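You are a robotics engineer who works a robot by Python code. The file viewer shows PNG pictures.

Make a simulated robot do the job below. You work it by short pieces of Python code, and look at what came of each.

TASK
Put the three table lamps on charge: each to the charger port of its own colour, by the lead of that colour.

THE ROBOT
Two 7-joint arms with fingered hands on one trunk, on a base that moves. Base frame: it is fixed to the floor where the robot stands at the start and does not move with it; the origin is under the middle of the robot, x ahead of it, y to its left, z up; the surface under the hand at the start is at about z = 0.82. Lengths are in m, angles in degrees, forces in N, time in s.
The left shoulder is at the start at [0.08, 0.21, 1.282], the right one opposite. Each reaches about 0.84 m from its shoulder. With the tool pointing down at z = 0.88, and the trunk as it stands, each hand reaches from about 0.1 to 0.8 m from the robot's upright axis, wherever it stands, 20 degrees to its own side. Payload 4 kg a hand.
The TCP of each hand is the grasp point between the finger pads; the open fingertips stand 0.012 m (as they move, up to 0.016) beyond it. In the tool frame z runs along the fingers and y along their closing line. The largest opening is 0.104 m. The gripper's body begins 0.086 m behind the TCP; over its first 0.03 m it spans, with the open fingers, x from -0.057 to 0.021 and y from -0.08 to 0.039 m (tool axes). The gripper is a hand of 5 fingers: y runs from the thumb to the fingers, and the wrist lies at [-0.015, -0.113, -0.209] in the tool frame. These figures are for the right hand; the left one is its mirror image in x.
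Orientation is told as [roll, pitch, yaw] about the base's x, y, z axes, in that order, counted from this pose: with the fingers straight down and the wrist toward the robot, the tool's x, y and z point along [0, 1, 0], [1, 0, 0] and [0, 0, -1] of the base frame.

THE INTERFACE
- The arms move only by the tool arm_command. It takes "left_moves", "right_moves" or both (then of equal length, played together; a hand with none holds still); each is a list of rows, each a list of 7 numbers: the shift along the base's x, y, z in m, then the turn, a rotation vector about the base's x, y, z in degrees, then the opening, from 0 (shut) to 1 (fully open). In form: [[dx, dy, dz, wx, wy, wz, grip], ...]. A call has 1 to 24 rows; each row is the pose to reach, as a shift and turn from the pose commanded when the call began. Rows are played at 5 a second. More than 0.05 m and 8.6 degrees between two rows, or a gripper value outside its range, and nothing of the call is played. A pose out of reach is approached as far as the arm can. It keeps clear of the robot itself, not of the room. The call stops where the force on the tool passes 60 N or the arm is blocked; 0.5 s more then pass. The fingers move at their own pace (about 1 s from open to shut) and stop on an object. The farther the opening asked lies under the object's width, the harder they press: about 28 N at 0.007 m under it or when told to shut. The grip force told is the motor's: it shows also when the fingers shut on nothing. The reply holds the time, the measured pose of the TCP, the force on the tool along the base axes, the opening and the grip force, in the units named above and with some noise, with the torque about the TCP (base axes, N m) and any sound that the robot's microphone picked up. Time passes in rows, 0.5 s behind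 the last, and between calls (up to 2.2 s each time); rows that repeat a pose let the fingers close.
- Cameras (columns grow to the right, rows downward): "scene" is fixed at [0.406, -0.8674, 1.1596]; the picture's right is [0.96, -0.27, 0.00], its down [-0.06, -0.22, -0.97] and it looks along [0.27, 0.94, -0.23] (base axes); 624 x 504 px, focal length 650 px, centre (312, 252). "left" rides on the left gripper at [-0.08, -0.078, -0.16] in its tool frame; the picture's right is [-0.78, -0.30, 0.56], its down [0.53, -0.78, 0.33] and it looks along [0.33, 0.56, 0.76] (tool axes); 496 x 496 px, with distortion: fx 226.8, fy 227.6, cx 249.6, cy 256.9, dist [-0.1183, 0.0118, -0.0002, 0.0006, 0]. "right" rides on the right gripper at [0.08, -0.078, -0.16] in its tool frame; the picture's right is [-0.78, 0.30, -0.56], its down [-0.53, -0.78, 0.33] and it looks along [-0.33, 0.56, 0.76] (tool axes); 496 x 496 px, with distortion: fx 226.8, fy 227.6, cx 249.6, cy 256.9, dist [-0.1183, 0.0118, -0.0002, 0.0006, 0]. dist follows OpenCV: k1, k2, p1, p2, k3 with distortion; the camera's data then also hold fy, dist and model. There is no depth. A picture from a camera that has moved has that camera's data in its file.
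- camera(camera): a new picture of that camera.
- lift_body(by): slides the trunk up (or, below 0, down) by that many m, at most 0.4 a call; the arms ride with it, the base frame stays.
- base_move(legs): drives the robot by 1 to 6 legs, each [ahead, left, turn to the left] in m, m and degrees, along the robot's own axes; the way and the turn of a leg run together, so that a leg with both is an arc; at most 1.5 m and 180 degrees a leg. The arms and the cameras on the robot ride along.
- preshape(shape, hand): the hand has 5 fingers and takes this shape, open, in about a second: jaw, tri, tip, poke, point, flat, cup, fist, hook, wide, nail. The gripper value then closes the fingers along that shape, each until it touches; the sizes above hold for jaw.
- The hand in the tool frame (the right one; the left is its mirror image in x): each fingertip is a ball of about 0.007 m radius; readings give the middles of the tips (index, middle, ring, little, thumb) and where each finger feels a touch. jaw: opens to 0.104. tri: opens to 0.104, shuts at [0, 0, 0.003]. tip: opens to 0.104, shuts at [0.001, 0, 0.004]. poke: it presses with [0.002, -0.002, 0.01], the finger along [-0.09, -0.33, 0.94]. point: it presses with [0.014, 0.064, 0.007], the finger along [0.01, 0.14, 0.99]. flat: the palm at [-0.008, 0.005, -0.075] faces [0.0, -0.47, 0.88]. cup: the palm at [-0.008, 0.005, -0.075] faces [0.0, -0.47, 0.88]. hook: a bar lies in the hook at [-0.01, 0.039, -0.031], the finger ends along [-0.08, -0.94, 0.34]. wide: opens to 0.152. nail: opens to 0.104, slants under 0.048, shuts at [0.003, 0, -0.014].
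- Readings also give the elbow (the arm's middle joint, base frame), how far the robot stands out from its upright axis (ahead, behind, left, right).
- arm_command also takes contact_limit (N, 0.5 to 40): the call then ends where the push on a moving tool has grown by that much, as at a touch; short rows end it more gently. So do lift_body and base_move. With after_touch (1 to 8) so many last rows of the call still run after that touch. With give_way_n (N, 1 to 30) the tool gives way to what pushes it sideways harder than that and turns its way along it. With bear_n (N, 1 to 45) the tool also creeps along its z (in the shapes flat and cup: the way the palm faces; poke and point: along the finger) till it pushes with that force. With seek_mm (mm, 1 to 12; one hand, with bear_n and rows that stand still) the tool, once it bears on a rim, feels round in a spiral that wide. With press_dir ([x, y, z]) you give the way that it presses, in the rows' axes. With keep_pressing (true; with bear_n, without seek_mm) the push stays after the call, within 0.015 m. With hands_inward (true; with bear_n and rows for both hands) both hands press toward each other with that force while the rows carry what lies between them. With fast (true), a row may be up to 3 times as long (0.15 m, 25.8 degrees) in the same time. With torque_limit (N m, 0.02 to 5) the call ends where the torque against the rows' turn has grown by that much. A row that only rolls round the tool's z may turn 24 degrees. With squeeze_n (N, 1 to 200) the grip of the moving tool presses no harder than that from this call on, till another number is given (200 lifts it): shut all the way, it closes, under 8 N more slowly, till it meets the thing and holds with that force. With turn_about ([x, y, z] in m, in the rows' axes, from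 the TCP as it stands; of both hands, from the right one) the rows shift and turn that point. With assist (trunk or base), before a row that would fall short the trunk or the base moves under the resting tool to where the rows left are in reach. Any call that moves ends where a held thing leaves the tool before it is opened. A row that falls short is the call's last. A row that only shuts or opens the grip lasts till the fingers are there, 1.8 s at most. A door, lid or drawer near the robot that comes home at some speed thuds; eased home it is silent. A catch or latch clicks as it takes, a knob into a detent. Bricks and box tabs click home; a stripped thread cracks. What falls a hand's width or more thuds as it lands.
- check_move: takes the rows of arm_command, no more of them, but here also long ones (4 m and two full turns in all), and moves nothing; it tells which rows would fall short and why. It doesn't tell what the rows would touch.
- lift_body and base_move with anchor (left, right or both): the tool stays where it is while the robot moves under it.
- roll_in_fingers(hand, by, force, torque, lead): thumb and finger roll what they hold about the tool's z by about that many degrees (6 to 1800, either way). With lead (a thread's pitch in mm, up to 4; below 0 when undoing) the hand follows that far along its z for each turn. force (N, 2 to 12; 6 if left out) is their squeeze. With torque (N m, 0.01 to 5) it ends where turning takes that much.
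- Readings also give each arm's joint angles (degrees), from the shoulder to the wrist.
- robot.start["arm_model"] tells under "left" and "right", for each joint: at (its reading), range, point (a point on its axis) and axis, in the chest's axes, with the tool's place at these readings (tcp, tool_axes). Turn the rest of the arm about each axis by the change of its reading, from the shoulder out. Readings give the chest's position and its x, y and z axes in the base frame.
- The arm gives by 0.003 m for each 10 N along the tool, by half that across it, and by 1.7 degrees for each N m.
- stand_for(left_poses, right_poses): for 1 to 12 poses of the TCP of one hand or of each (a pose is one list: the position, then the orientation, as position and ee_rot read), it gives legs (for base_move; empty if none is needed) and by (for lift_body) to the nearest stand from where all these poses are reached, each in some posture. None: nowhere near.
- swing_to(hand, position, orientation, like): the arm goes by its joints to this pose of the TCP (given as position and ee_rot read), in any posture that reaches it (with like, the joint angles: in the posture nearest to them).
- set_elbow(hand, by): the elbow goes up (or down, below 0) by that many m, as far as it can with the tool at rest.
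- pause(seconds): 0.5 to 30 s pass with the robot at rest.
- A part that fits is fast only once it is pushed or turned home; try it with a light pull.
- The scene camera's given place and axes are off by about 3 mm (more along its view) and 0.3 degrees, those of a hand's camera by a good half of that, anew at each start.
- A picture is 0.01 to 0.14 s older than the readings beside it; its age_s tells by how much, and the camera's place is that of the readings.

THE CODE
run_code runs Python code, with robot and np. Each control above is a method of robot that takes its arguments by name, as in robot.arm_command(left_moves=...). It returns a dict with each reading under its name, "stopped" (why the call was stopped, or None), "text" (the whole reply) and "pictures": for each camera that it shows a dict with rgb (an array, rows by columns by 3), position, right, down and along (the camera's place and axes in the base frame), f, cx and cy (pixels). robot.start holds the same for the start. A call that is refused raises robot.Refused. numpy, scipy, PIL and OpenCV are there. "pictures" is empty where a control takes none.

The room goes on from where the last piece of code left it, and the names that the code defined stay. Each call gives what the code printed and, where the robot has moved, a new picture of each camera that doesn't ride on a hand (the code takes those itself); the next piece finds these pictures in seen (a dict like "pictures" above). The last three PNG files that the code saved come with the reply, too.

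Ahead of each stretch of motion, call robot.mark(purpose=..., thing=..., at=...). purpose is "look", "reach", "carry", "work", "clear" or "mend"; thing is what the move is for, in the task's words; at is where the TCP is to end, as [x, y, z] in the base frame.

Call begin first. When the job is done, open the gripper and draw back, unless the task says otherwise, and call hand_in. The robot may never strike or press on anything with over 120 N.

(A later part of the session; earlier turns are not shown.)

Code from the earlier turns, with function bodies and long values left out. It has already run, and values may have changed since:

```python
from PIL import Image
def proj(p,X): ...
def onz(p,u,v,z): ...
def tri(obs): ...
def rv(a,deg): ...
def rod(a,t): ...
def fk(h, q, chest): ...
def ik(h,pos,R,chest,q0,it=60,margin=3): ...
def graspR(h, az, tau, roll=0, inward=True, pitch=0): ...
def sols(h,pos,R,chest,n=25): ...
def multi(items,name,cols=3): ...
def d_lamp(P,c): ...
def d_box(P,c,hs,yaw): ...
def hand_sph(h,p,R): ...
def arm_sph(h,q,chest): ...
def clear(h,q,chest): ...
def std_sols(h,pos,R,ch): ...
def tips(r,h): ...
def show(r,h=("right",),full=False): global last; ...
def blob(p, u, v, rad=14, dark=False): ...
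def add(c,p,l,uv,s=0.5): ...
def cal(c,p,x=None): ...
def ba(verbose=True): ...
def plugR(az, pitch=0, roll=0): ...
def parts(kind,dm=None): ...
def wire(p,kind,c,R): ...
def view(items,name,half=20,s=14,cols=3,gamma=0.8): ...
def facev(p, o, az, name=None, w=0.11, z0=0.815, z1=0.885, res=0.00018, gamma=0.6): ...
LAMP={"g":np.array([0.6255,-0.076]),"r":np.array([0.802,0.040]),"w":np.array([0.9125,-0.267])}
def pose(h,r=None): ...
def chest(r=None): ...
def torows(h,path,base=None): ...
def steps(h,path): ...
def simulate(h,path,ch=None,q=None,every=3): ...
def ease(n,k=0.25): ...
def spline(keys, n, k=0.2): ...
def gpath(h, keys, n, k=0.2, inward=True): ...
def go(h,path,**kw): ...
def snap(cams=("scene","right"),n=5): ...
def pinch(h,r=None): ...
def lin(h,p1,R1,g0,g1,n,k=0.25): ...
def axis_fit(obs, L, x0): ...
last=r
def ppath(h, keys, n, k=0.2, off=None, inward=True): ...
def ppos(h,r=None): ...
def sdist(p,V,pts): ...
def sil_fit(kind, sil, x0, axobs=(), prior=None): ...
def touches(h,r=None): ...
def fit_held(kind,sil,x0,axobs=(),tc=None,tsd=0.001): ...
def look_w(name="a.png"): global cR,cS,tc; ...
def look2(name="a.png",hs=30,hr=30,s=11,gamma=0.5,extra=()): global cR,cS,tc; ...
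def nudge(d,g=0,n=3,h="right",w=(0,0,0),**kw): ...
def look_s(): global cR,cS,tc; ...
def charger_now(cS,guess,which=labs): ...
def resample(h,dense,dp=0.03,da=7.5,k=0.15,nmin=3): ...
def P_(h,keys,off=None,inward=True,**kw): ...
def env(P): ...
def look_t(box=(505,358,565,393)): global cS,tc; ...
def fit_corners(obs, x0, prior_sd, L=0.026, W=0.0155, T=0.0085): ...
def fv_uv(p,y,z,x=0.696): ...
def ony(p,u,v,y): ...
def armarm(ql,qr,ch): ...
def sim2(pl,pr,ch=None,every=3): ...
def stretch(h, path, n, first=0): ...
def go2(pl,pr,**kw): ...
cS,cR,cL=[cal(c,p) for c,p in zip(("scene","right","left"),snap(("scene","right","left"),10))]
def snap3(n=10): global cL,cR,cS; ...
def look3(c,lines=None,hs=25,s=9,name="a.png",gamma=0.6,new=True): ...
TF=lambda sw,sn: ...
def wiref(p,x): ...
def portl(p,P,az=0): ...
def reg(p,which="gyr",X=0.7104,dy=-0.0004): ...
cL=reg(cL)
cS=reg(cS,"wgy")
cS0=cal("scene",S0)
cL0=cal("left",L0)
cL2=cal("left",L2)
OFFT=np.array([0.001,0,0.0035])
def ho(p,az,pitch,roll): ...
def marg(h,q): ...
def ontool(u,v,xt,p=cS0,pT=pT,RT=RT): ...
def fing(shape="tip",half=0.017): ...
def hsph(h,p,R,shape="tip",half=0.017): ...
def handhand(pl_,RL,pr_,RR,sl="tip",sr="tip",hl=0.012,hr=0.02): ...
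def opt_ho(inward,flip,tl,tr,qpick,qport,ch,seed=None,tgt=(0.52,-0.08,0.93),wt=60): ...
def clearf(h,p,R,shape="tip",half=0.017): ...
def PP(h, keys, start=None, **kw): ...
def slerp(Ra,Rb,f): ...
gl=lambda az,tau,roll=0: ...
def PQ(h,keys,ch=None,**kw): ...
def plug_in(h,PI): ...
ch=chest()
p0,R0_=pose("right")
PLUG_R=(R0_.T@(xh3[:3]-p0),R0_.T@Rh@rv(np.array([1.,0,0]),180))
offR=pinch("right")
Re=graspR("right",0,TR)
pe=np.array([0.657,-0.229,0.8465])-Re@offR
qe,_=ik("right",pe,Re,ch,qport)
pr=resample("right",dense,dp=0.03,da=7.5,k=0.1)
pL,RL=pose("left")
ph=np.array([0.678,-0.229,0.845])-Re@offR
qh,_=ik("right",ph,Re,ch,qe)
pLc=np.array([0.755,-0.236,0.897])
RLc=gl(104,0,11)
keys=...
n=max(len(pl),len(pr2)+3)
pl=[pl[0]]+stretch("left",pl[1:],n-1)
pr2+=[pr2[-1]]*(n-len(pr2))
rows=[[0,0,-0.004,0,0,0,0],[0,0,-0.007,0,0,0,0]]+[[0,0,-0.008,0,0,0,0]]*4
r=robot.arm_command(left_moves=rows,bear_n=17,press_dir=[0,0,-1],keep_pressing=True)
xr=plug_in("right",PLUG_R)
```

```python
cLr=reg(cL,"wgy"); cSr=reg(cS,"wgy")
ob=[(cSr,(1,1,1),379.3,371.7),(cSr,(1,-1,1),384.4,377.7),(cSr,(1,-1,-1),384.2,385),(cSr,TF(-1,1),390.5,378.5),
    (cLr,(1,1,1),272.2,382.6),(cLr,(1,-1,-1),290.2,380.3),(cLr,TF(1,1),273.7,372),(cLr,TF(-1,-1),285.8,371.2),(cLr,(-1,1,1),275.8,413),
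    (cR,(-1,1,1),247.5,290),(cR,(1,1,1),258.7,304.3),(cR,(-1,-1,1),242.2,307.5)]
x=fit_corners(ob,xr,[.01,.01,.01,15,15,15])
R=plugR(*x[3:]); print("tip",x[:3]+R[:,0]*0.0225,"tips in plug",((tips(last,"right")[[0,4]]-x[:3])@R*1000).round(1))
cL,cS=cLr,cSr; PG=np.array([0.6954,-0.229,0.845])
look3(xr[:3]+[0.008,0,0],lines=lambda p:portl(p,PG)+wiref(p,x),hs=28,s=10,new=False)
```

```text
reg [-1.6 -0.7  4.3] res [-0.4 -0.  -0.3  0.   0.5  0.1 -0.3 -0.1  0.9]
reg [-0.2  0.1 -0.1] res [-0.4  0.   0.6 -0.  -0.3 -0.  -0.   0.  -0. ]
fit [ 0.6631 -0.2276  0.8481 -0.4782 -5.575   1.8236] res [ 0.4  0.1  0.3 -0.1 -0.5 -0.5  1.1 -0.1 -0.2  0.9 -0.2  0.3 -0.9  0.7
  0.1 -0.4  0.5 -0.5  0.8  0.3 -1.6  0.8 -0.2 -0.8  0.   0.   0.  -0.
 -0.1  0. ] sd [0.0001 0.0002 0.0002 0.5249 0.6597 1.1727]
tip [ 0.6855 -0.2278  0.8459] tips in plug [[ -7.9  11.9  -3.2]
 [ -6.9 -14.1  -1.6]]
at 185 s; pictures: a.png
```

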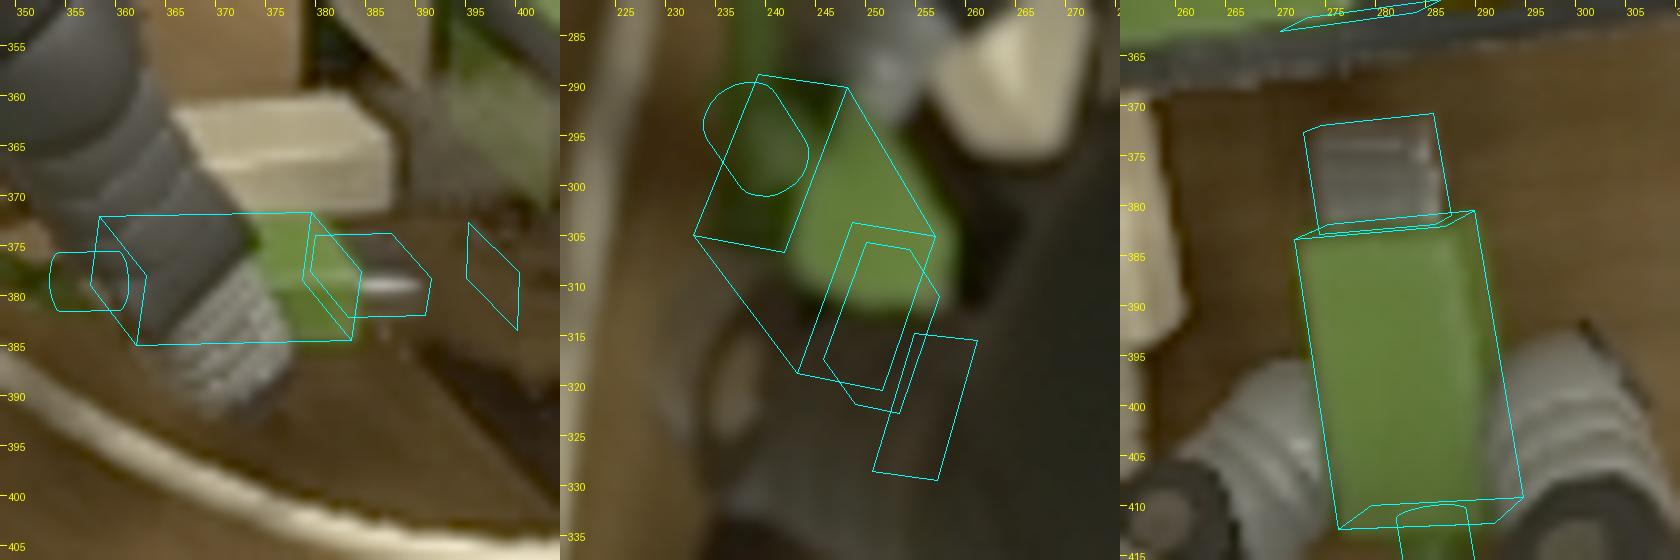

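```python
robot.mark(purpose="work",thing="green lead's flat plug into the green port",at=[0.675,-0.228,0.848])
tipw=x[:3]+R[:,0]*0.0225; p0,_=pose("right")
r=nudge((7.8,-1.2,-0.9),g=0,n=3,w=(-1,-5,0.4),turn_about=(tipw-p0).tolist(),contact_limit=2.5)
look3(PG-[0.01,0,0],hs=22,s=13)
```

```text
t 186.6 stopped: None
  right pos [0.6642, -0.2283, 0.8456] rot [-34.7, 0.9, 90.2] F [-0.3, 0.0, 0.0] T [0.02, 0.01, -0.03] w 0.0127 gf 8.0
   q [7.1, -5.1, -22.6, 87.7, 20.6, -38.6, -80.6] elbow [0.3074, -0.5064, 1.0446] tips [0.0015, 0.0121, 0.0036] [0.0003, -0.0139, 0.0035]
  > left_touch: [[-0.0047, 0.0005, 0.0085], -, -, -, -]
  > right_touch: [[0.0016, 0.0084, 0.0039], -, -, -, [0.0002, -0.0084, 0.0023]]
  > right joints allow a turn about the tool's z of: [150.0, -50.0]
at 187 s; pictures: scene, a.png
```

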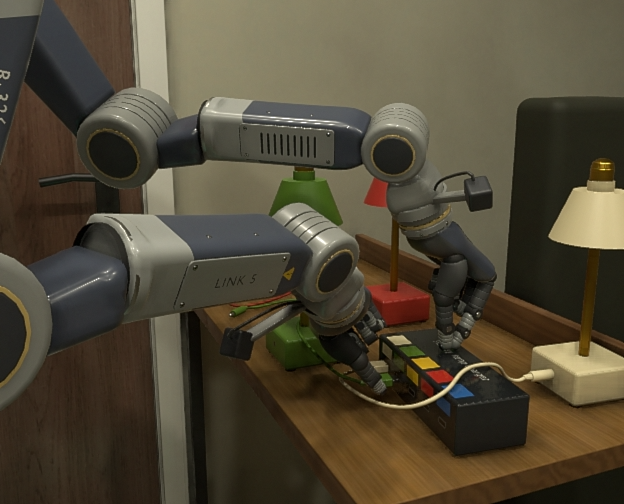

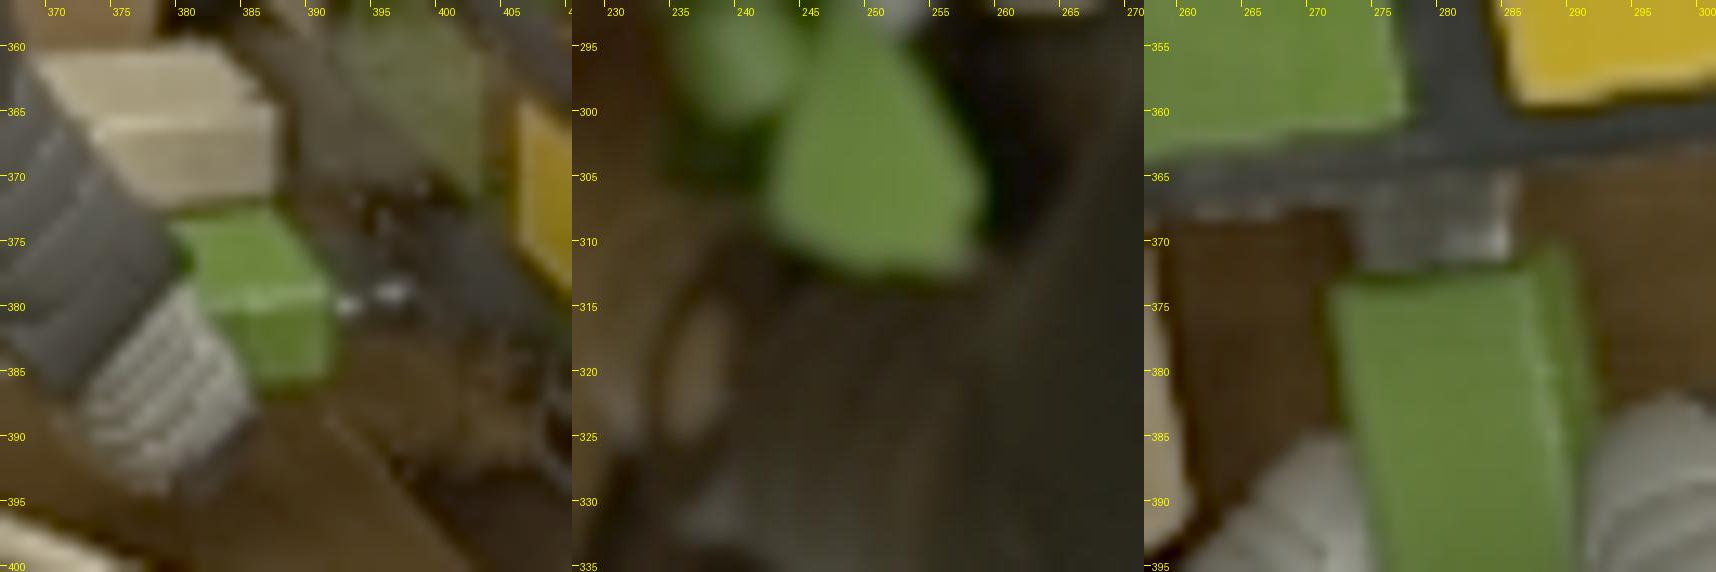

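```python
cLr=reg(cL,"wgy"); cSr=reg(cS,"wgy")
ob=[(cSr,(1,1,1),387,372.2),(cSr,(1,-1,1),392.1,378.2),(cSr,(1,-1,-1),391.7,385.3),
    (cLr,(1,1,1),271.8,373.3),(cLr,(1,-1,-1),290.1,370.5),(cR,(1,1,1),259,305.5),(cR,(-1,-1,1),242.3,308)]
x=fit_corners(ob,[0.671,-0.229,0.845,0,-0.5,1],[.01,.01,.01,2,2,2])
R=plugR(*x[3:]); print("tip",x[:3]+R[:,0]*0.0225)
xw_=np.array([0.6954-0.013,-0.1929,0.845,0,0,0])
cL,cS=cLr,cSr
look3(PG-[0.01,-0.015,0],lines=lambda p:portl(p,PG)+wiref(p,x)+wiref(p,xw_),hs=30,s=10,new=False)
```

```text
reg [-1.6 -0.7  4.2] res [-0.3 -0.1 -0.3 -0.   0.6  0.1 -0.3 -0.1  0.8]
reg [-0.2  0.  -0.2] res [-0.4 -0.   0.7  0.1 -0.3 -0.1 -0.   0.  -0. ]
fit [ 0.672  -0.2286  0.8457 -0.5944 -0.7179  2.1664] res [-0.1  0.  -0.  -0.1 -0.1 -0.3 -0.2  0.6 -0.8 -0.3 -1.1  1.   0.1 -0.1
  0.   0.   0.  -0.1 -0.   0.2] sd [0.0002 0.0002 0.0002 0.6656 0.8694 1.2549]
tip [ 0.6945 -0.2288  0.8454]
at 187 s; pictures: a.png
```

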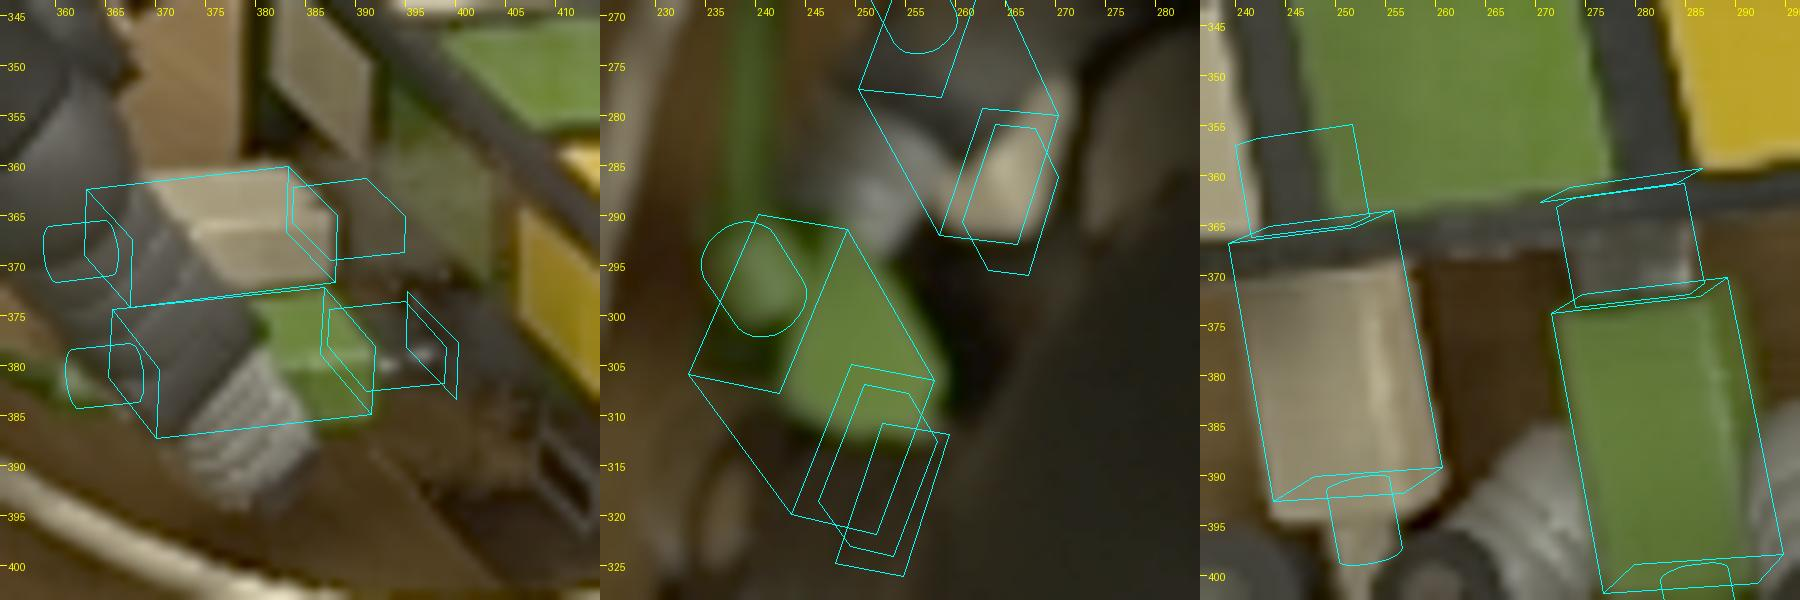

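```python
rows=[[0.002,0,0,0,0,0,0],[0.004,0,0,0,0,0,0]]+[[0.005,0,0,0,0,0,0]]*3
r=robot.arm_command(right_moves=rows,bear_n=5,press_dir=[1,0,0]); show(r); print([l for l in r["text"].split("\n") if "mean" in l])
look3(PG-[0.01,0,0],hs=22,s=13)
```

```text
t 188.1 stopped: None
  right pos [0.6693, -0.2274, 0.8459] rot [-34.5, 1.1, 90.5] F [-5.2, 0.2, -0.6] T [0.03, 0.01, 0.04] w 0.0138 gf 7.9
   q [7.1, -4.0, -22.4, 86.7, 21.5, -39.0, -81.1] elbow [0.3133, -0.5062, 1.0488] tips [0.0015, 0.0121, 0.0036] [0.0003, -0.0133, 0.0033]
  > left_touch: [[-0.0047, 0.0008, 0.0082], -, -, -, -]
  > right_touch: [[0.0014, 0.0086, 0.004], -, -, -, [0.0013, -0.0082, 0.0037]]
  > right joints allow a turn about the tool's z of: [140.0, -40.0]
['left_mean force: [0.76, 3.5, 16.26]', 'right_mean force: [-5.88, -0.12, -0.06]']
at 188 s; pictures: scene, a.png
```

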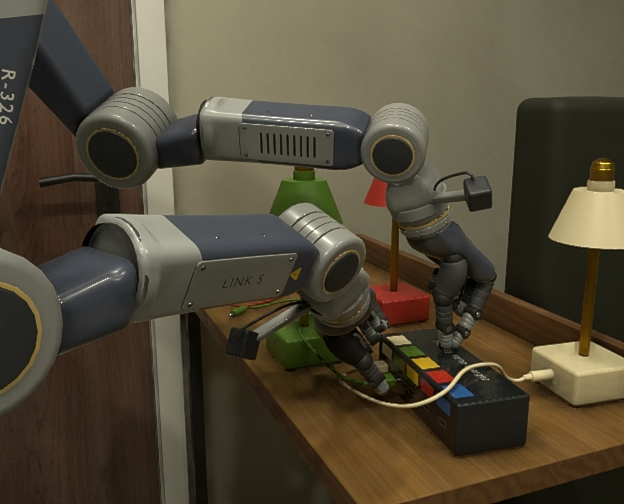

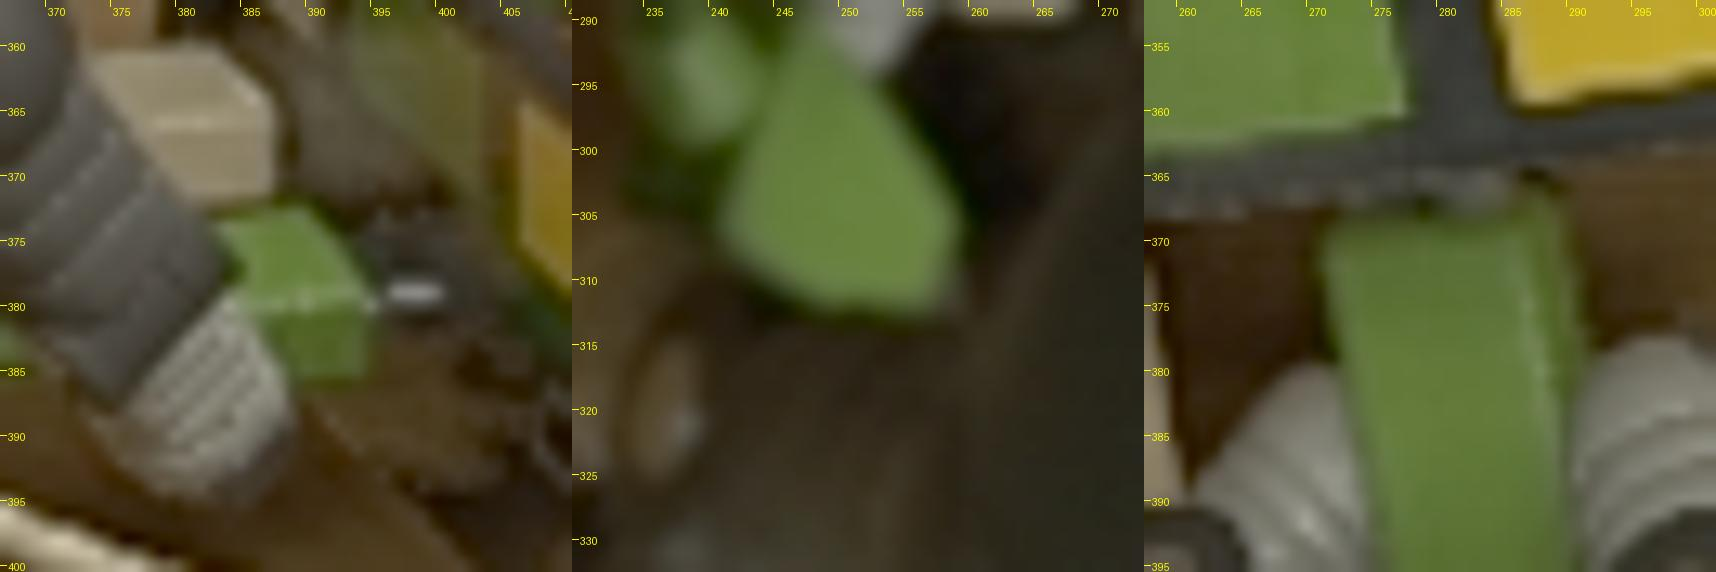

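```python
rows=[[0,0,0.0003,0,0,0,0]]*2+[[0,0,0.0005,0,0,0,0]]*7
r=robot.arm_command(right_moves=rows,bear_n=13,press_dir=[1,0,0],squeeze_n=16); show(r); print([l for l in r["text"].split("\n") if "mean" in l])
look3(PG-[0.01,0,0],hs=22,s=13)
```

```text
t 190.1 stopped: None
  right pos [0.6735, -0.229, 0.8446] rot [-34.0, 1.1, 90.5] F [-12.4, -2.3, 0.6] T [0.01, 0.02, 0.02] w 0.0137 gf 16.3
   q [7.2, -2.7, -22.2, 85.7, 22.5, -39.8, -81.5] elbow [0.3192, -0.5022, 1.044] tips [0.003, 0.0127, 0.0034] [0.0032, -0.0131, 0.0011]
  > left_touch: [[-0.0042, 0.0022, 0.0085], -, -, -, -]
  > right_touch: [[0.0039, 0.0094, 0.0033], -, -, -, [0.0028, -0.008, 0.0023]]
  > right joints allow a turn about the tool's z of: [140.0, -40.0]
['left_mean force: [1.51, 3.91, 16.23]', 'right_mean force: [-11.59, -1.83, 0.28]']
at 190 s; pictures: scene, a.png
```

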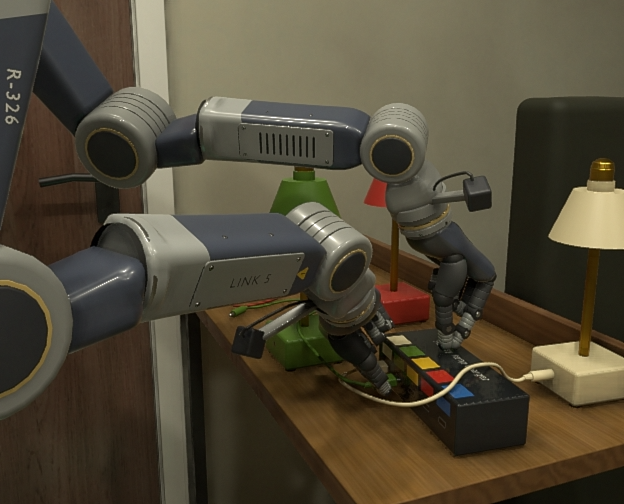

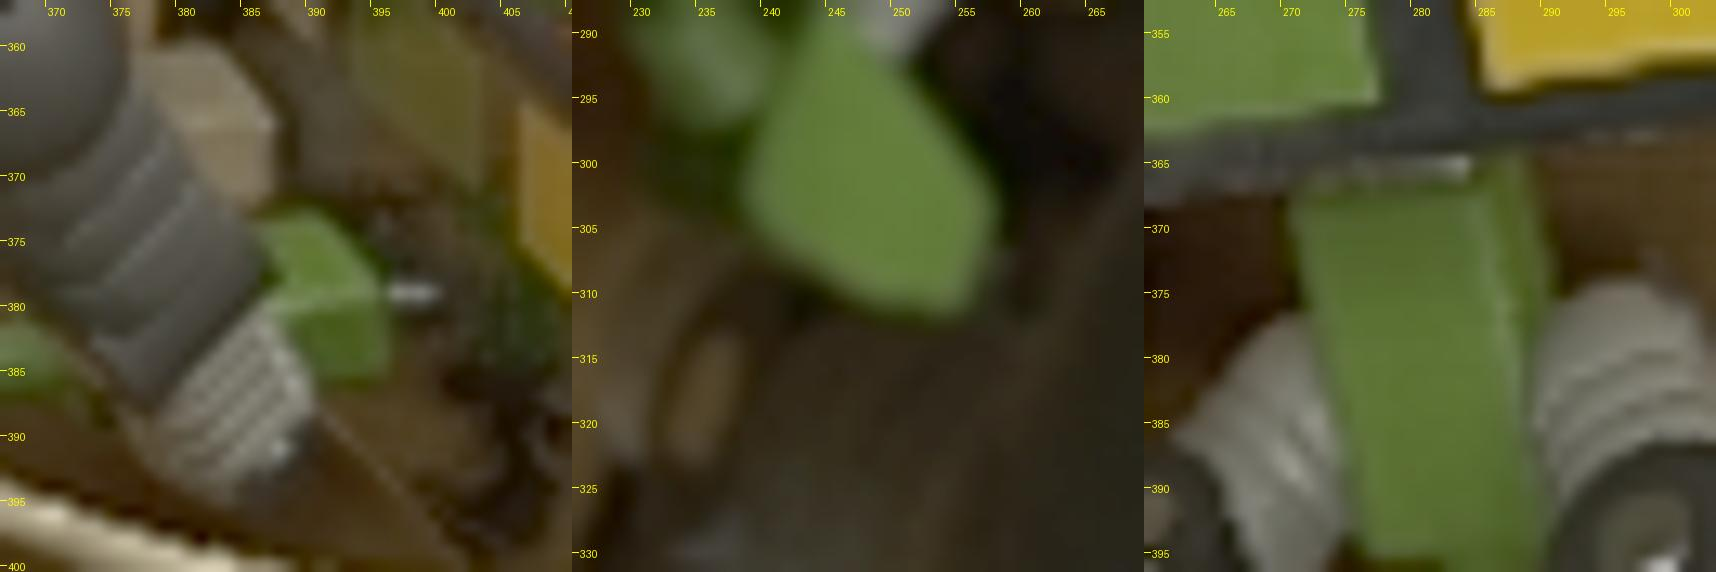

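```python
rows=[[0,0.0007,0.0008,0,0,0,0],[0,0.0014,0.0016,0,0,0,0]]+[[0,0.0016,0.0018,0,0,0,0]]*5
r=robot.arm_command(right_moves=rows,bear_n=14,press_dir=[1,0,0]); show(r); print([l for l in r["text"].split("\n") if "mean" in l])
look3(PG-[0.01,0,0],hs=22,s=13)
```

```text
t 191.7 stopped: None
  right pos [0.6737, -0.2281, 0.846] rot [-34.0, 1.2, 90.6] F [-13.8, -4.1, 1.2] T [0.0, 0.0, 0.06] w 0.0137 gf 15.8
   q [7.1, -2.5, -22.3, 85.7, 22.2, -40.0, -81.1] elbow [0.3216, -0.5037, 1.0456] tips [0.0026, 0.0116, 0.0036] [0.0032, -0.0131, 0.0011]
  > left_touch: [[-0.0037, 0.0021, 0.0076], -, -, -, -]
  > right_touch: [[0.0038, 0.009, 0.0035], -, -, -, [0.0034, -0.0087, 0.0031]]
  > right joints allow a turn about the tool's z of: [140.0, -40.0]
['left_mean force: [1.93, 3.83, 15.82]', 'right_mean force: [-13.58, -3.64, 0.38]']
at 192 s; pictures: scene, a.png
```

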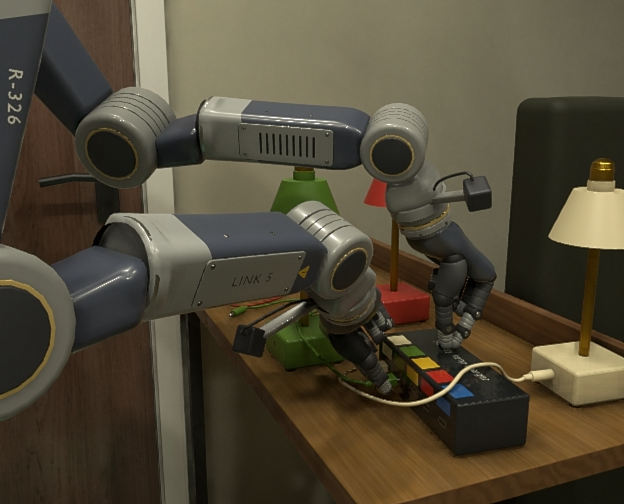

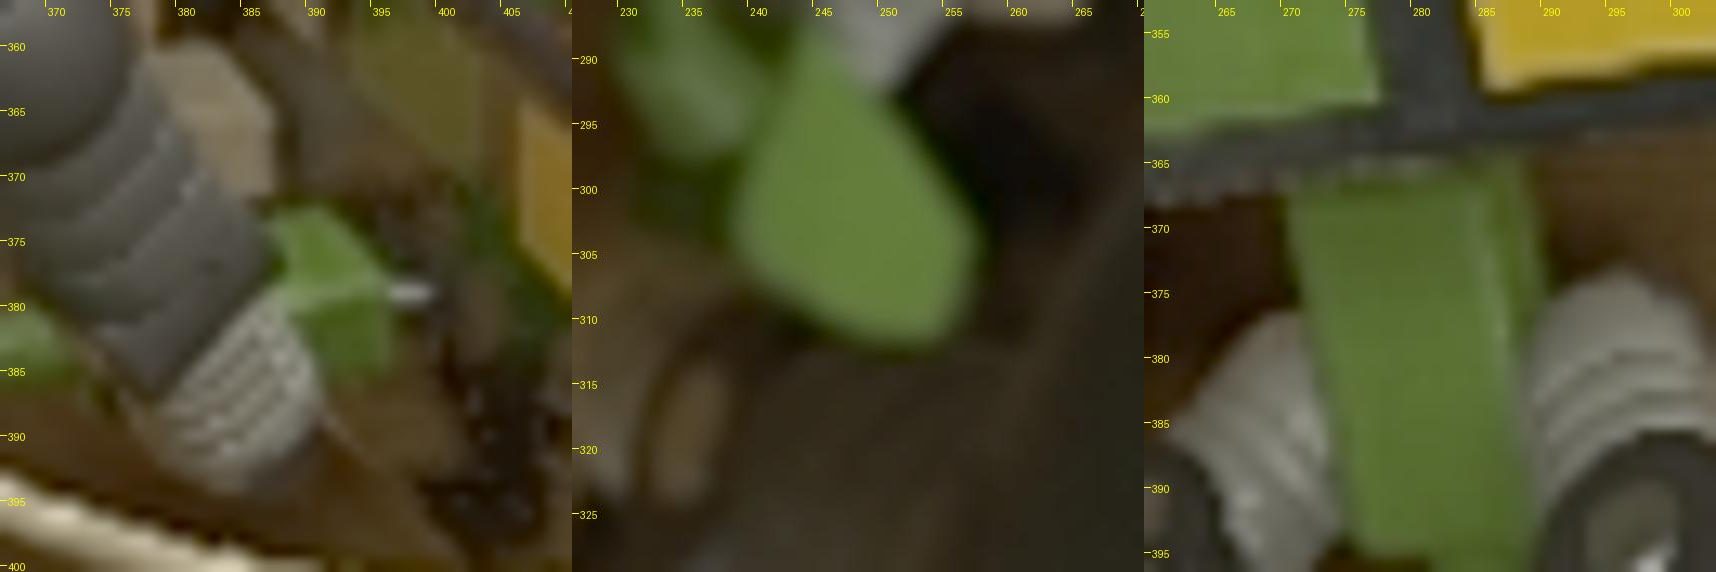

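```python
ta=(ppos("right")-pose("right")[0]).tolist()
rows=[[0,-0.0007,0,1.5,0,0,0],[0,-0.0013,0,3,0,0,0]]+[[0,-0.0015,0,3.5,0,0,0]]*5
r=robot.arm_command(right_moves=rows,bear_n=17,press_dir=[1,0,0],squeeze_n=21,turn_about=ta); show(r); print([l for l in r["text"].split("\n") if "mean" in l])
look3(PG-[0.012,-0.012,0],hs=36,s=8)
```

```text
t 193.3 stopped: None
  right pos [0.6784, -0.2279, 0.8474] rot [-34.1, -2.4, 90.8] F [-17.8, -2.8, 2.2] T [-0.06, 0.05, 0.06] w 0.013 gf 21.0
   q [8.2, -2.9, -20.6, 84.7, 30.3, -38.7, -88.2] elbow [0.3187, -0.5045, 1.0465] tips [0.0029, 0.0127, 0.0045] [0.0024, -0.0126, 0.0022]
  > left_touch: [[-0.0038, 0.0019, 0.0096], -, -, -, -]
  > right_touch: [[0.0027, 0.0084, 0.004], -, -, -, [0.0022, -0.0086, 0.0033]]
  > right joints allow a turn about the tool's z of: [150.0, -40.0]
  > heard: snap
['left_mean force: [2.27, 3.84, 16.0]', 'right_mean force: [-15.13, -2.21, 0.99]']
at 193 s; pictures: scene, a.png
```

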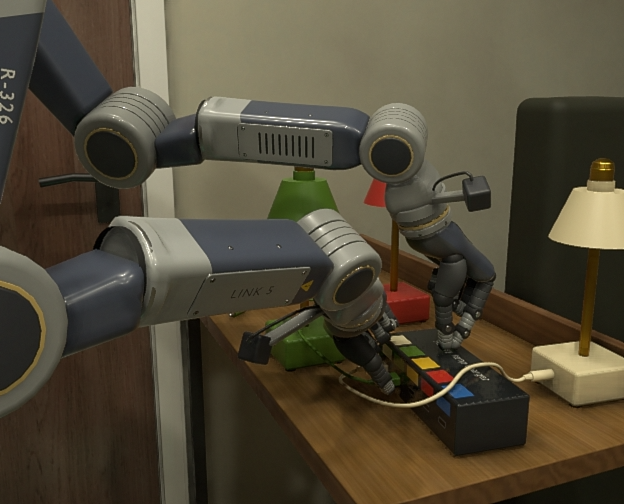

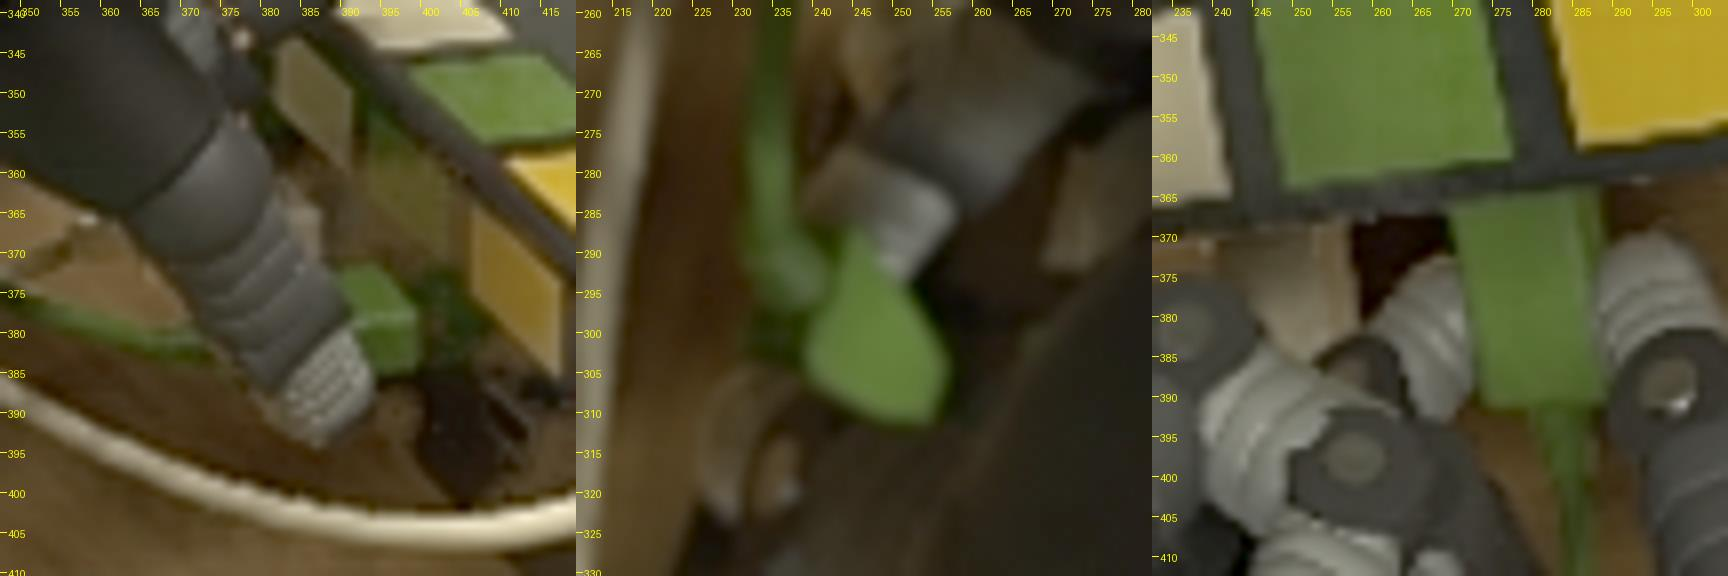

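```python
r=nudge((-15,-0.5,0.3),g=0,n=5)
look3(PG-[0.012,-0.012,0],hs=36,s=8)
xgr0=np.array([0.583,0.116,0.827])
view([(cS,xgr0,None),(cR,xgr0,None)],"b.png",half=36,s=9,cols=2)
```

```text
t 194.6 stopped: None
  right pos [0.6745, -0.2295, 0.8474] rot [-35.0, -2.6, 90.4] F [1.4, 0.7, -0.3] T [-0.01, 0.0, -0.01] w 0.0122 gf 21.2
   q [8.1, -4.8, -20.4, 86.4, 29.5, -37.3, -88.4] elbow [0.3086, -0.5041, 1.0461] tips [0.0029, 0.0127, 0.0045] [-0.0001, -0.0125, 0.0023]
  > left_touch: [[-0.0042, 0.0012, 0.0086], -, -, -, -]
  > right_touch: [[0.0022, 0.009, 0.0044], -, -, -, [-0.0002, -0.0082, 0.0034]]
  > right joints allow a turn about the tool's z of: [150.0, -50.0]
at 195 s; pictures: scene, a.png, b.png
```

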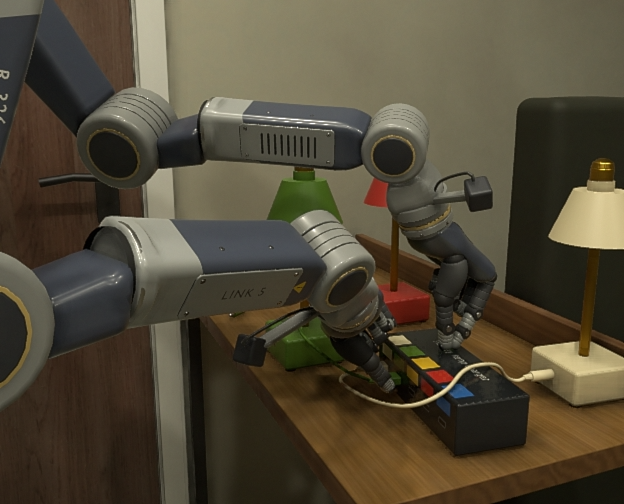

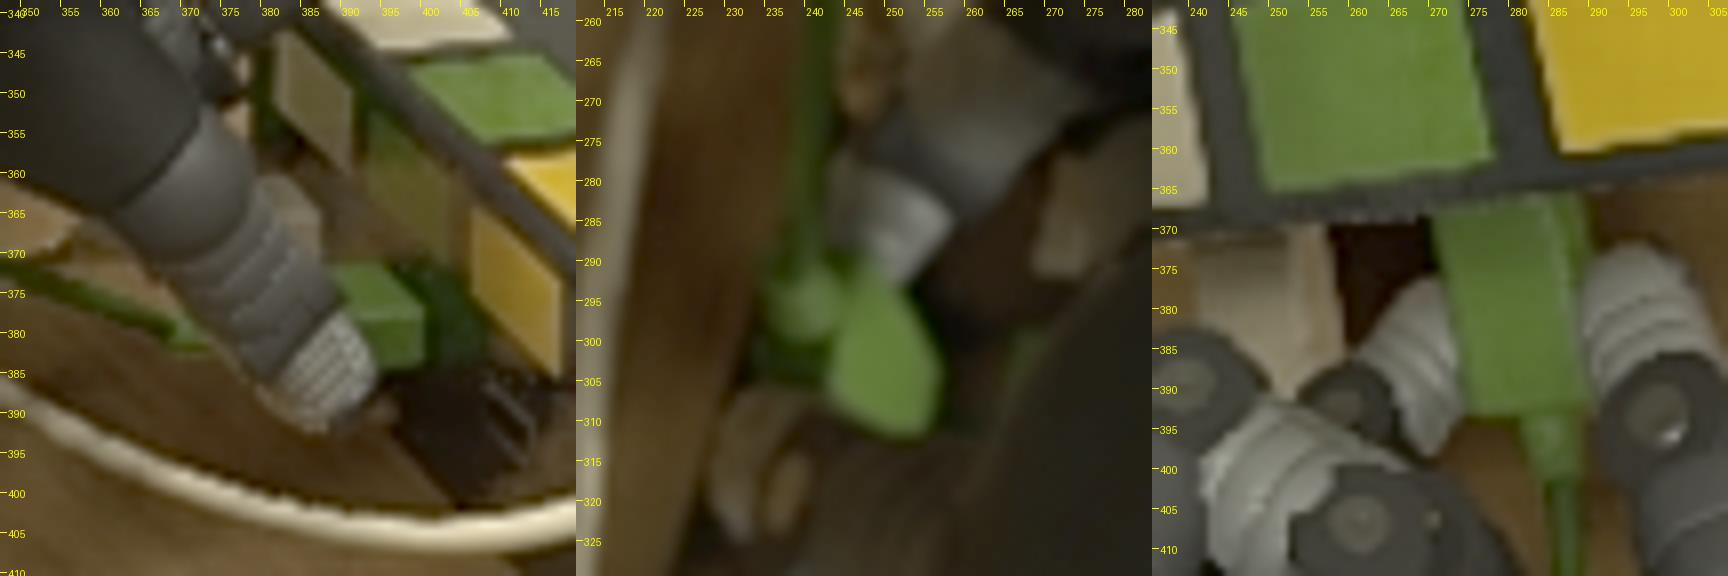

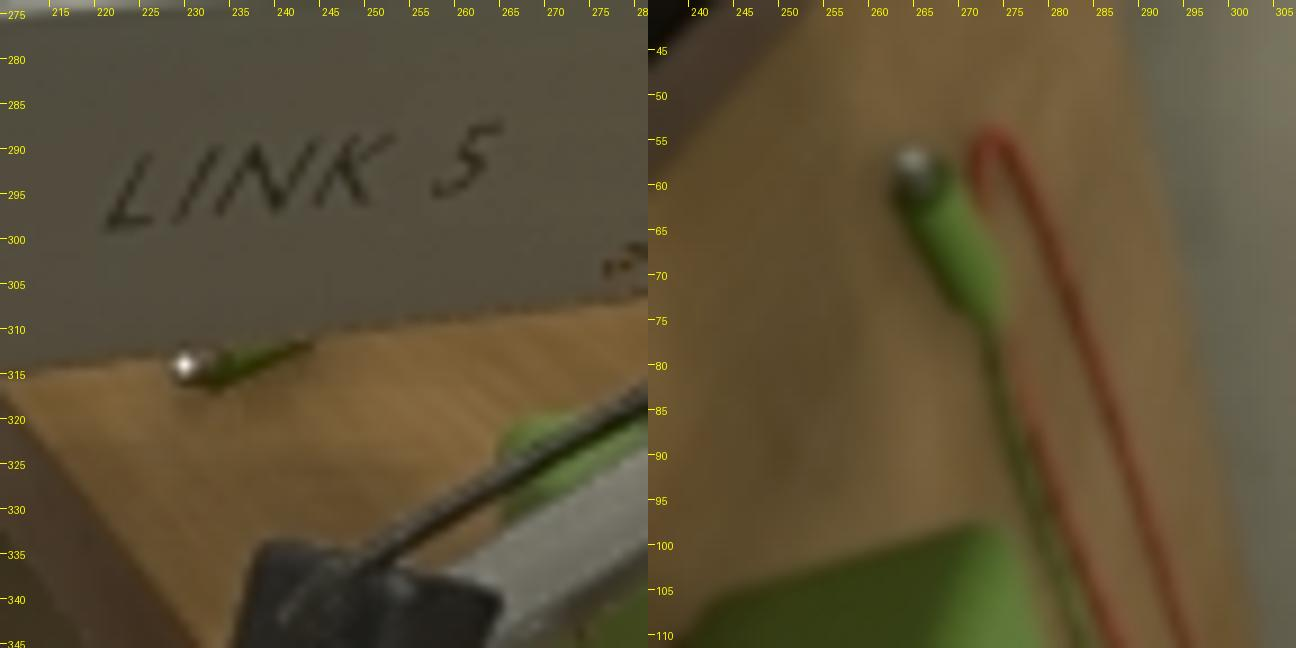

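```python
print(tri([(cS,230,314),(cR,265,57.5)]),onz(cS,230,314,0.827),onz(cR,265,57.5,0.827),onz(cR,273,75,0.827),onz(cR,269,66,0.827))
# green lamp base from the start pictures and now
L=[]
for p in (cS0,cL0,cL2):
    u,v=proj(p,[0.6255,-0.076,0.85])[0].round().astype(int); h=55; L.append((p,(u-h,v-h,u+h,v+h),5,dict(gamma=0.6,grid=10)))
def lampw(p,c,yaw,hw=0.042):
    Rz=plugR(yaw); B=[np.array([c[0],c[1],0])+Rz@[sx*hw,sy*hw,0] for sx,sy in((1,1),(1,-1),(-1,-1),(-1,1),(1,1))]
    out=[proj(p,[b+[0,0,z] for b in B]) for z in (0.8245,0.8635)]+[proj(p,[b+[0,0,0.8245],b+[0,0,0.8635]]) for b in B[:4]]
    s=np.array([c[0],c[1],0.845])-Rz[:,0]*hw; t=np.linspace(0,2*np.pi,13)
    out.append(proj(p,[s+0.003*(Rz[:,1]*np.cos(k)+Rz[:,2]*np.sin(k)) for k in t])); return out
L2_=[(a,b,c,dict(d,lines=lampw(a,LAMP["g"],6))) for a,b,c,d in L]
multi(L+L2_,"a.png",3)
```

```text
(array([0.5535, 0.0979, 0.8287]), [0.5, 0.5]) [0.5547 0.1037 0.827 ] [0.5535 0.1035 0.827 ] [0.5835 0.1261 0.827 ] [0.5676 0.1146 0.827 ]
at 195 s; pictures: a.png
```

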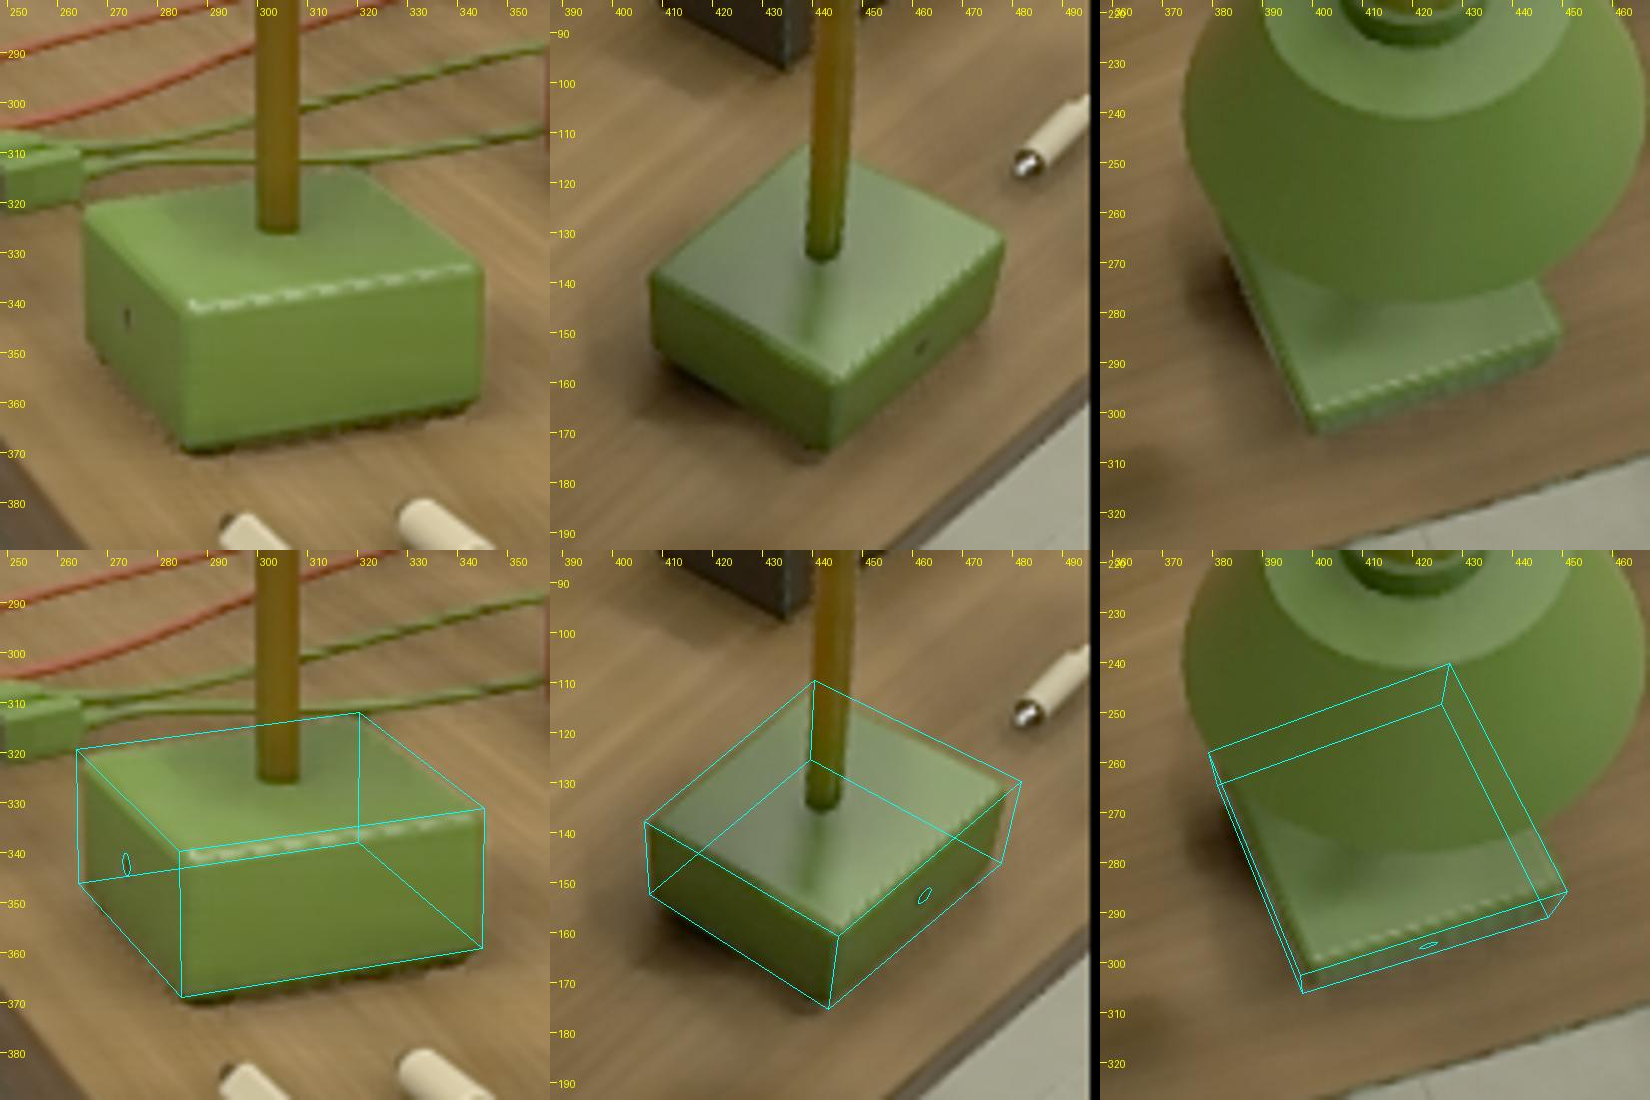

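```python
ch=chest(); OFFN=np.array([-0.003,0,-0.0135])
xgr=np.array([0.571,0.116,0.8272,217,0,0]); Rg0=plugR(217)
SG=np.array([0.5838,-0.0801,0.845]); AZG=6
TLr=28
RLg=graspR("left",217-180,TLr); pLg=xgr[:3]+0.006*Rg0[:,0]-RLg@OFFN
qp,ok=ik("left",pLg,RLg,ch,[16,10,15,70,47,-79,-130]); print(ok,qp.round(),clear("left",qp,ch))
Rs=graspR("right",AZG,30); ps=SG-plugR(AZG)[:,0]*0.0195-Rs@OFFT
qs,ok=ik("right",ps,Rs,ch,last["right_joint angles"]); print(ok,qs.round(),clear("right",qs,ch),clearf("right",ps,Rs,half=0.012))
RLp=Rg0.T@RLg; pLp=np.array([0.006,0,0])-RLp@OFFN
for phi in range(0,360,30):
    RRp=rv(np.array([1.,0,0]),phi)@graspR("right",0,30); print(phi,handhand(pLp,RLp,np.array([-0.007,0,0])-RRp@OFFT,RRp,sl="nail",hl=0.012,hr=0.018))
```

```text
True [  17.   10.   17.   69.   43.  -70. -126.] (0.028, 'table', 'hand')
True [ -9.   9. -43.  78.  -2. -39. -32.] (0.034, 'lamp_g', 'hand') (0.011, 'base_g', 'thumb0')
0 (-0.0187, 'ring0', 'ring1')
30 (-0.0173, 'lit1', 'mid1')
60 (-0.0064, 'ring1', 'index1')
90 (-0.0036, 'mid2', 'index0')
120 (0.0022, 'mid2', 'index0')
150 (-0.001, 'thumb0', 'index0')
180 (-0.0033, 'index0', 'thumb0')
210 (-0.0007, 'index0', 'thumb0')
240 (-0.0035, 'mid1', 'thumb0')
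270 (-0.0081, 'ring1', 'thumb1')
300 (-0.0115, 'lit1', 'thumb1')
330 (-0.014, 'ring0', 'lit2')
at 195 s; pictures: none, as the robot has not moved
```

```python
for TLr,TRr in ((40,30),(40,40),(46,40),(46,48)):
    RLp=Rg0.T@graspR("left",37,TLr); pLp=np.array([0.008,0,0])-RLp@OFFN; out=[]
    for phi in range(60,300,15):
        RRp=rv(np.array([1.,0,0]),phi)@graspR("right",0,TRr); out.append((phi,round(1000*handhand(pLp,RLp,np.array([-0.007,0,0])-RRp@OFFT,RRp,sl="nail",hl=0.012,hr=0.018)[0],1)))
    print(TLr,TRr,out)
```

```text
40 30 [(60, 2.0), (75, 2.3), (90, 2.6), (105, 3.2), (120, 5.2), (135, 3.2), (150, 1.4), (165, -0.2), (180, -1.3), (195, -0.8), (210, 1.1), (225, 2.8), (240, 2.1), (255, 1.1), (270, 1.2), (285, 0.8)]
40 40 [(60, 3.4), (75, 2.3), (90, 2.6), (105, 4.2), (120, 5.2), (135, 3.2), (150, 1.4), (165, -0.1), (180, -1.1), (195, -0.7), (210, 1.1), (225, 2.9), (240, 2.2), (255, 1.2), (270, 1.2), (285, 2.8)]
46 40 [(60, 5.3), (75, 4.4), (90, 4.7), (105, 6.2), (120, 5.4), (135, 3.4), (150, 1.6), (165, 0.0), (180, -1.1), (195, -0.7), (210, 1.2), (225, 3.4), (240, 4.1), (255, 3.3), (270, 3.4), (285, 4.7)]
46 48 [(60, 5.3), (75, 4.4), (90, 4.7), (105, 6.2), (120, 5.4), (135, 3.4), (150, 1.6), (165, 0.1), (180, -1.0), (195, -0.6), (210, 1.2), (225, 3.5), (240, 4.2), (255, 3.4), (270, 3.4), (285, 4.8)]
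at 195 s; pictures: none, as the robot has not moved
```

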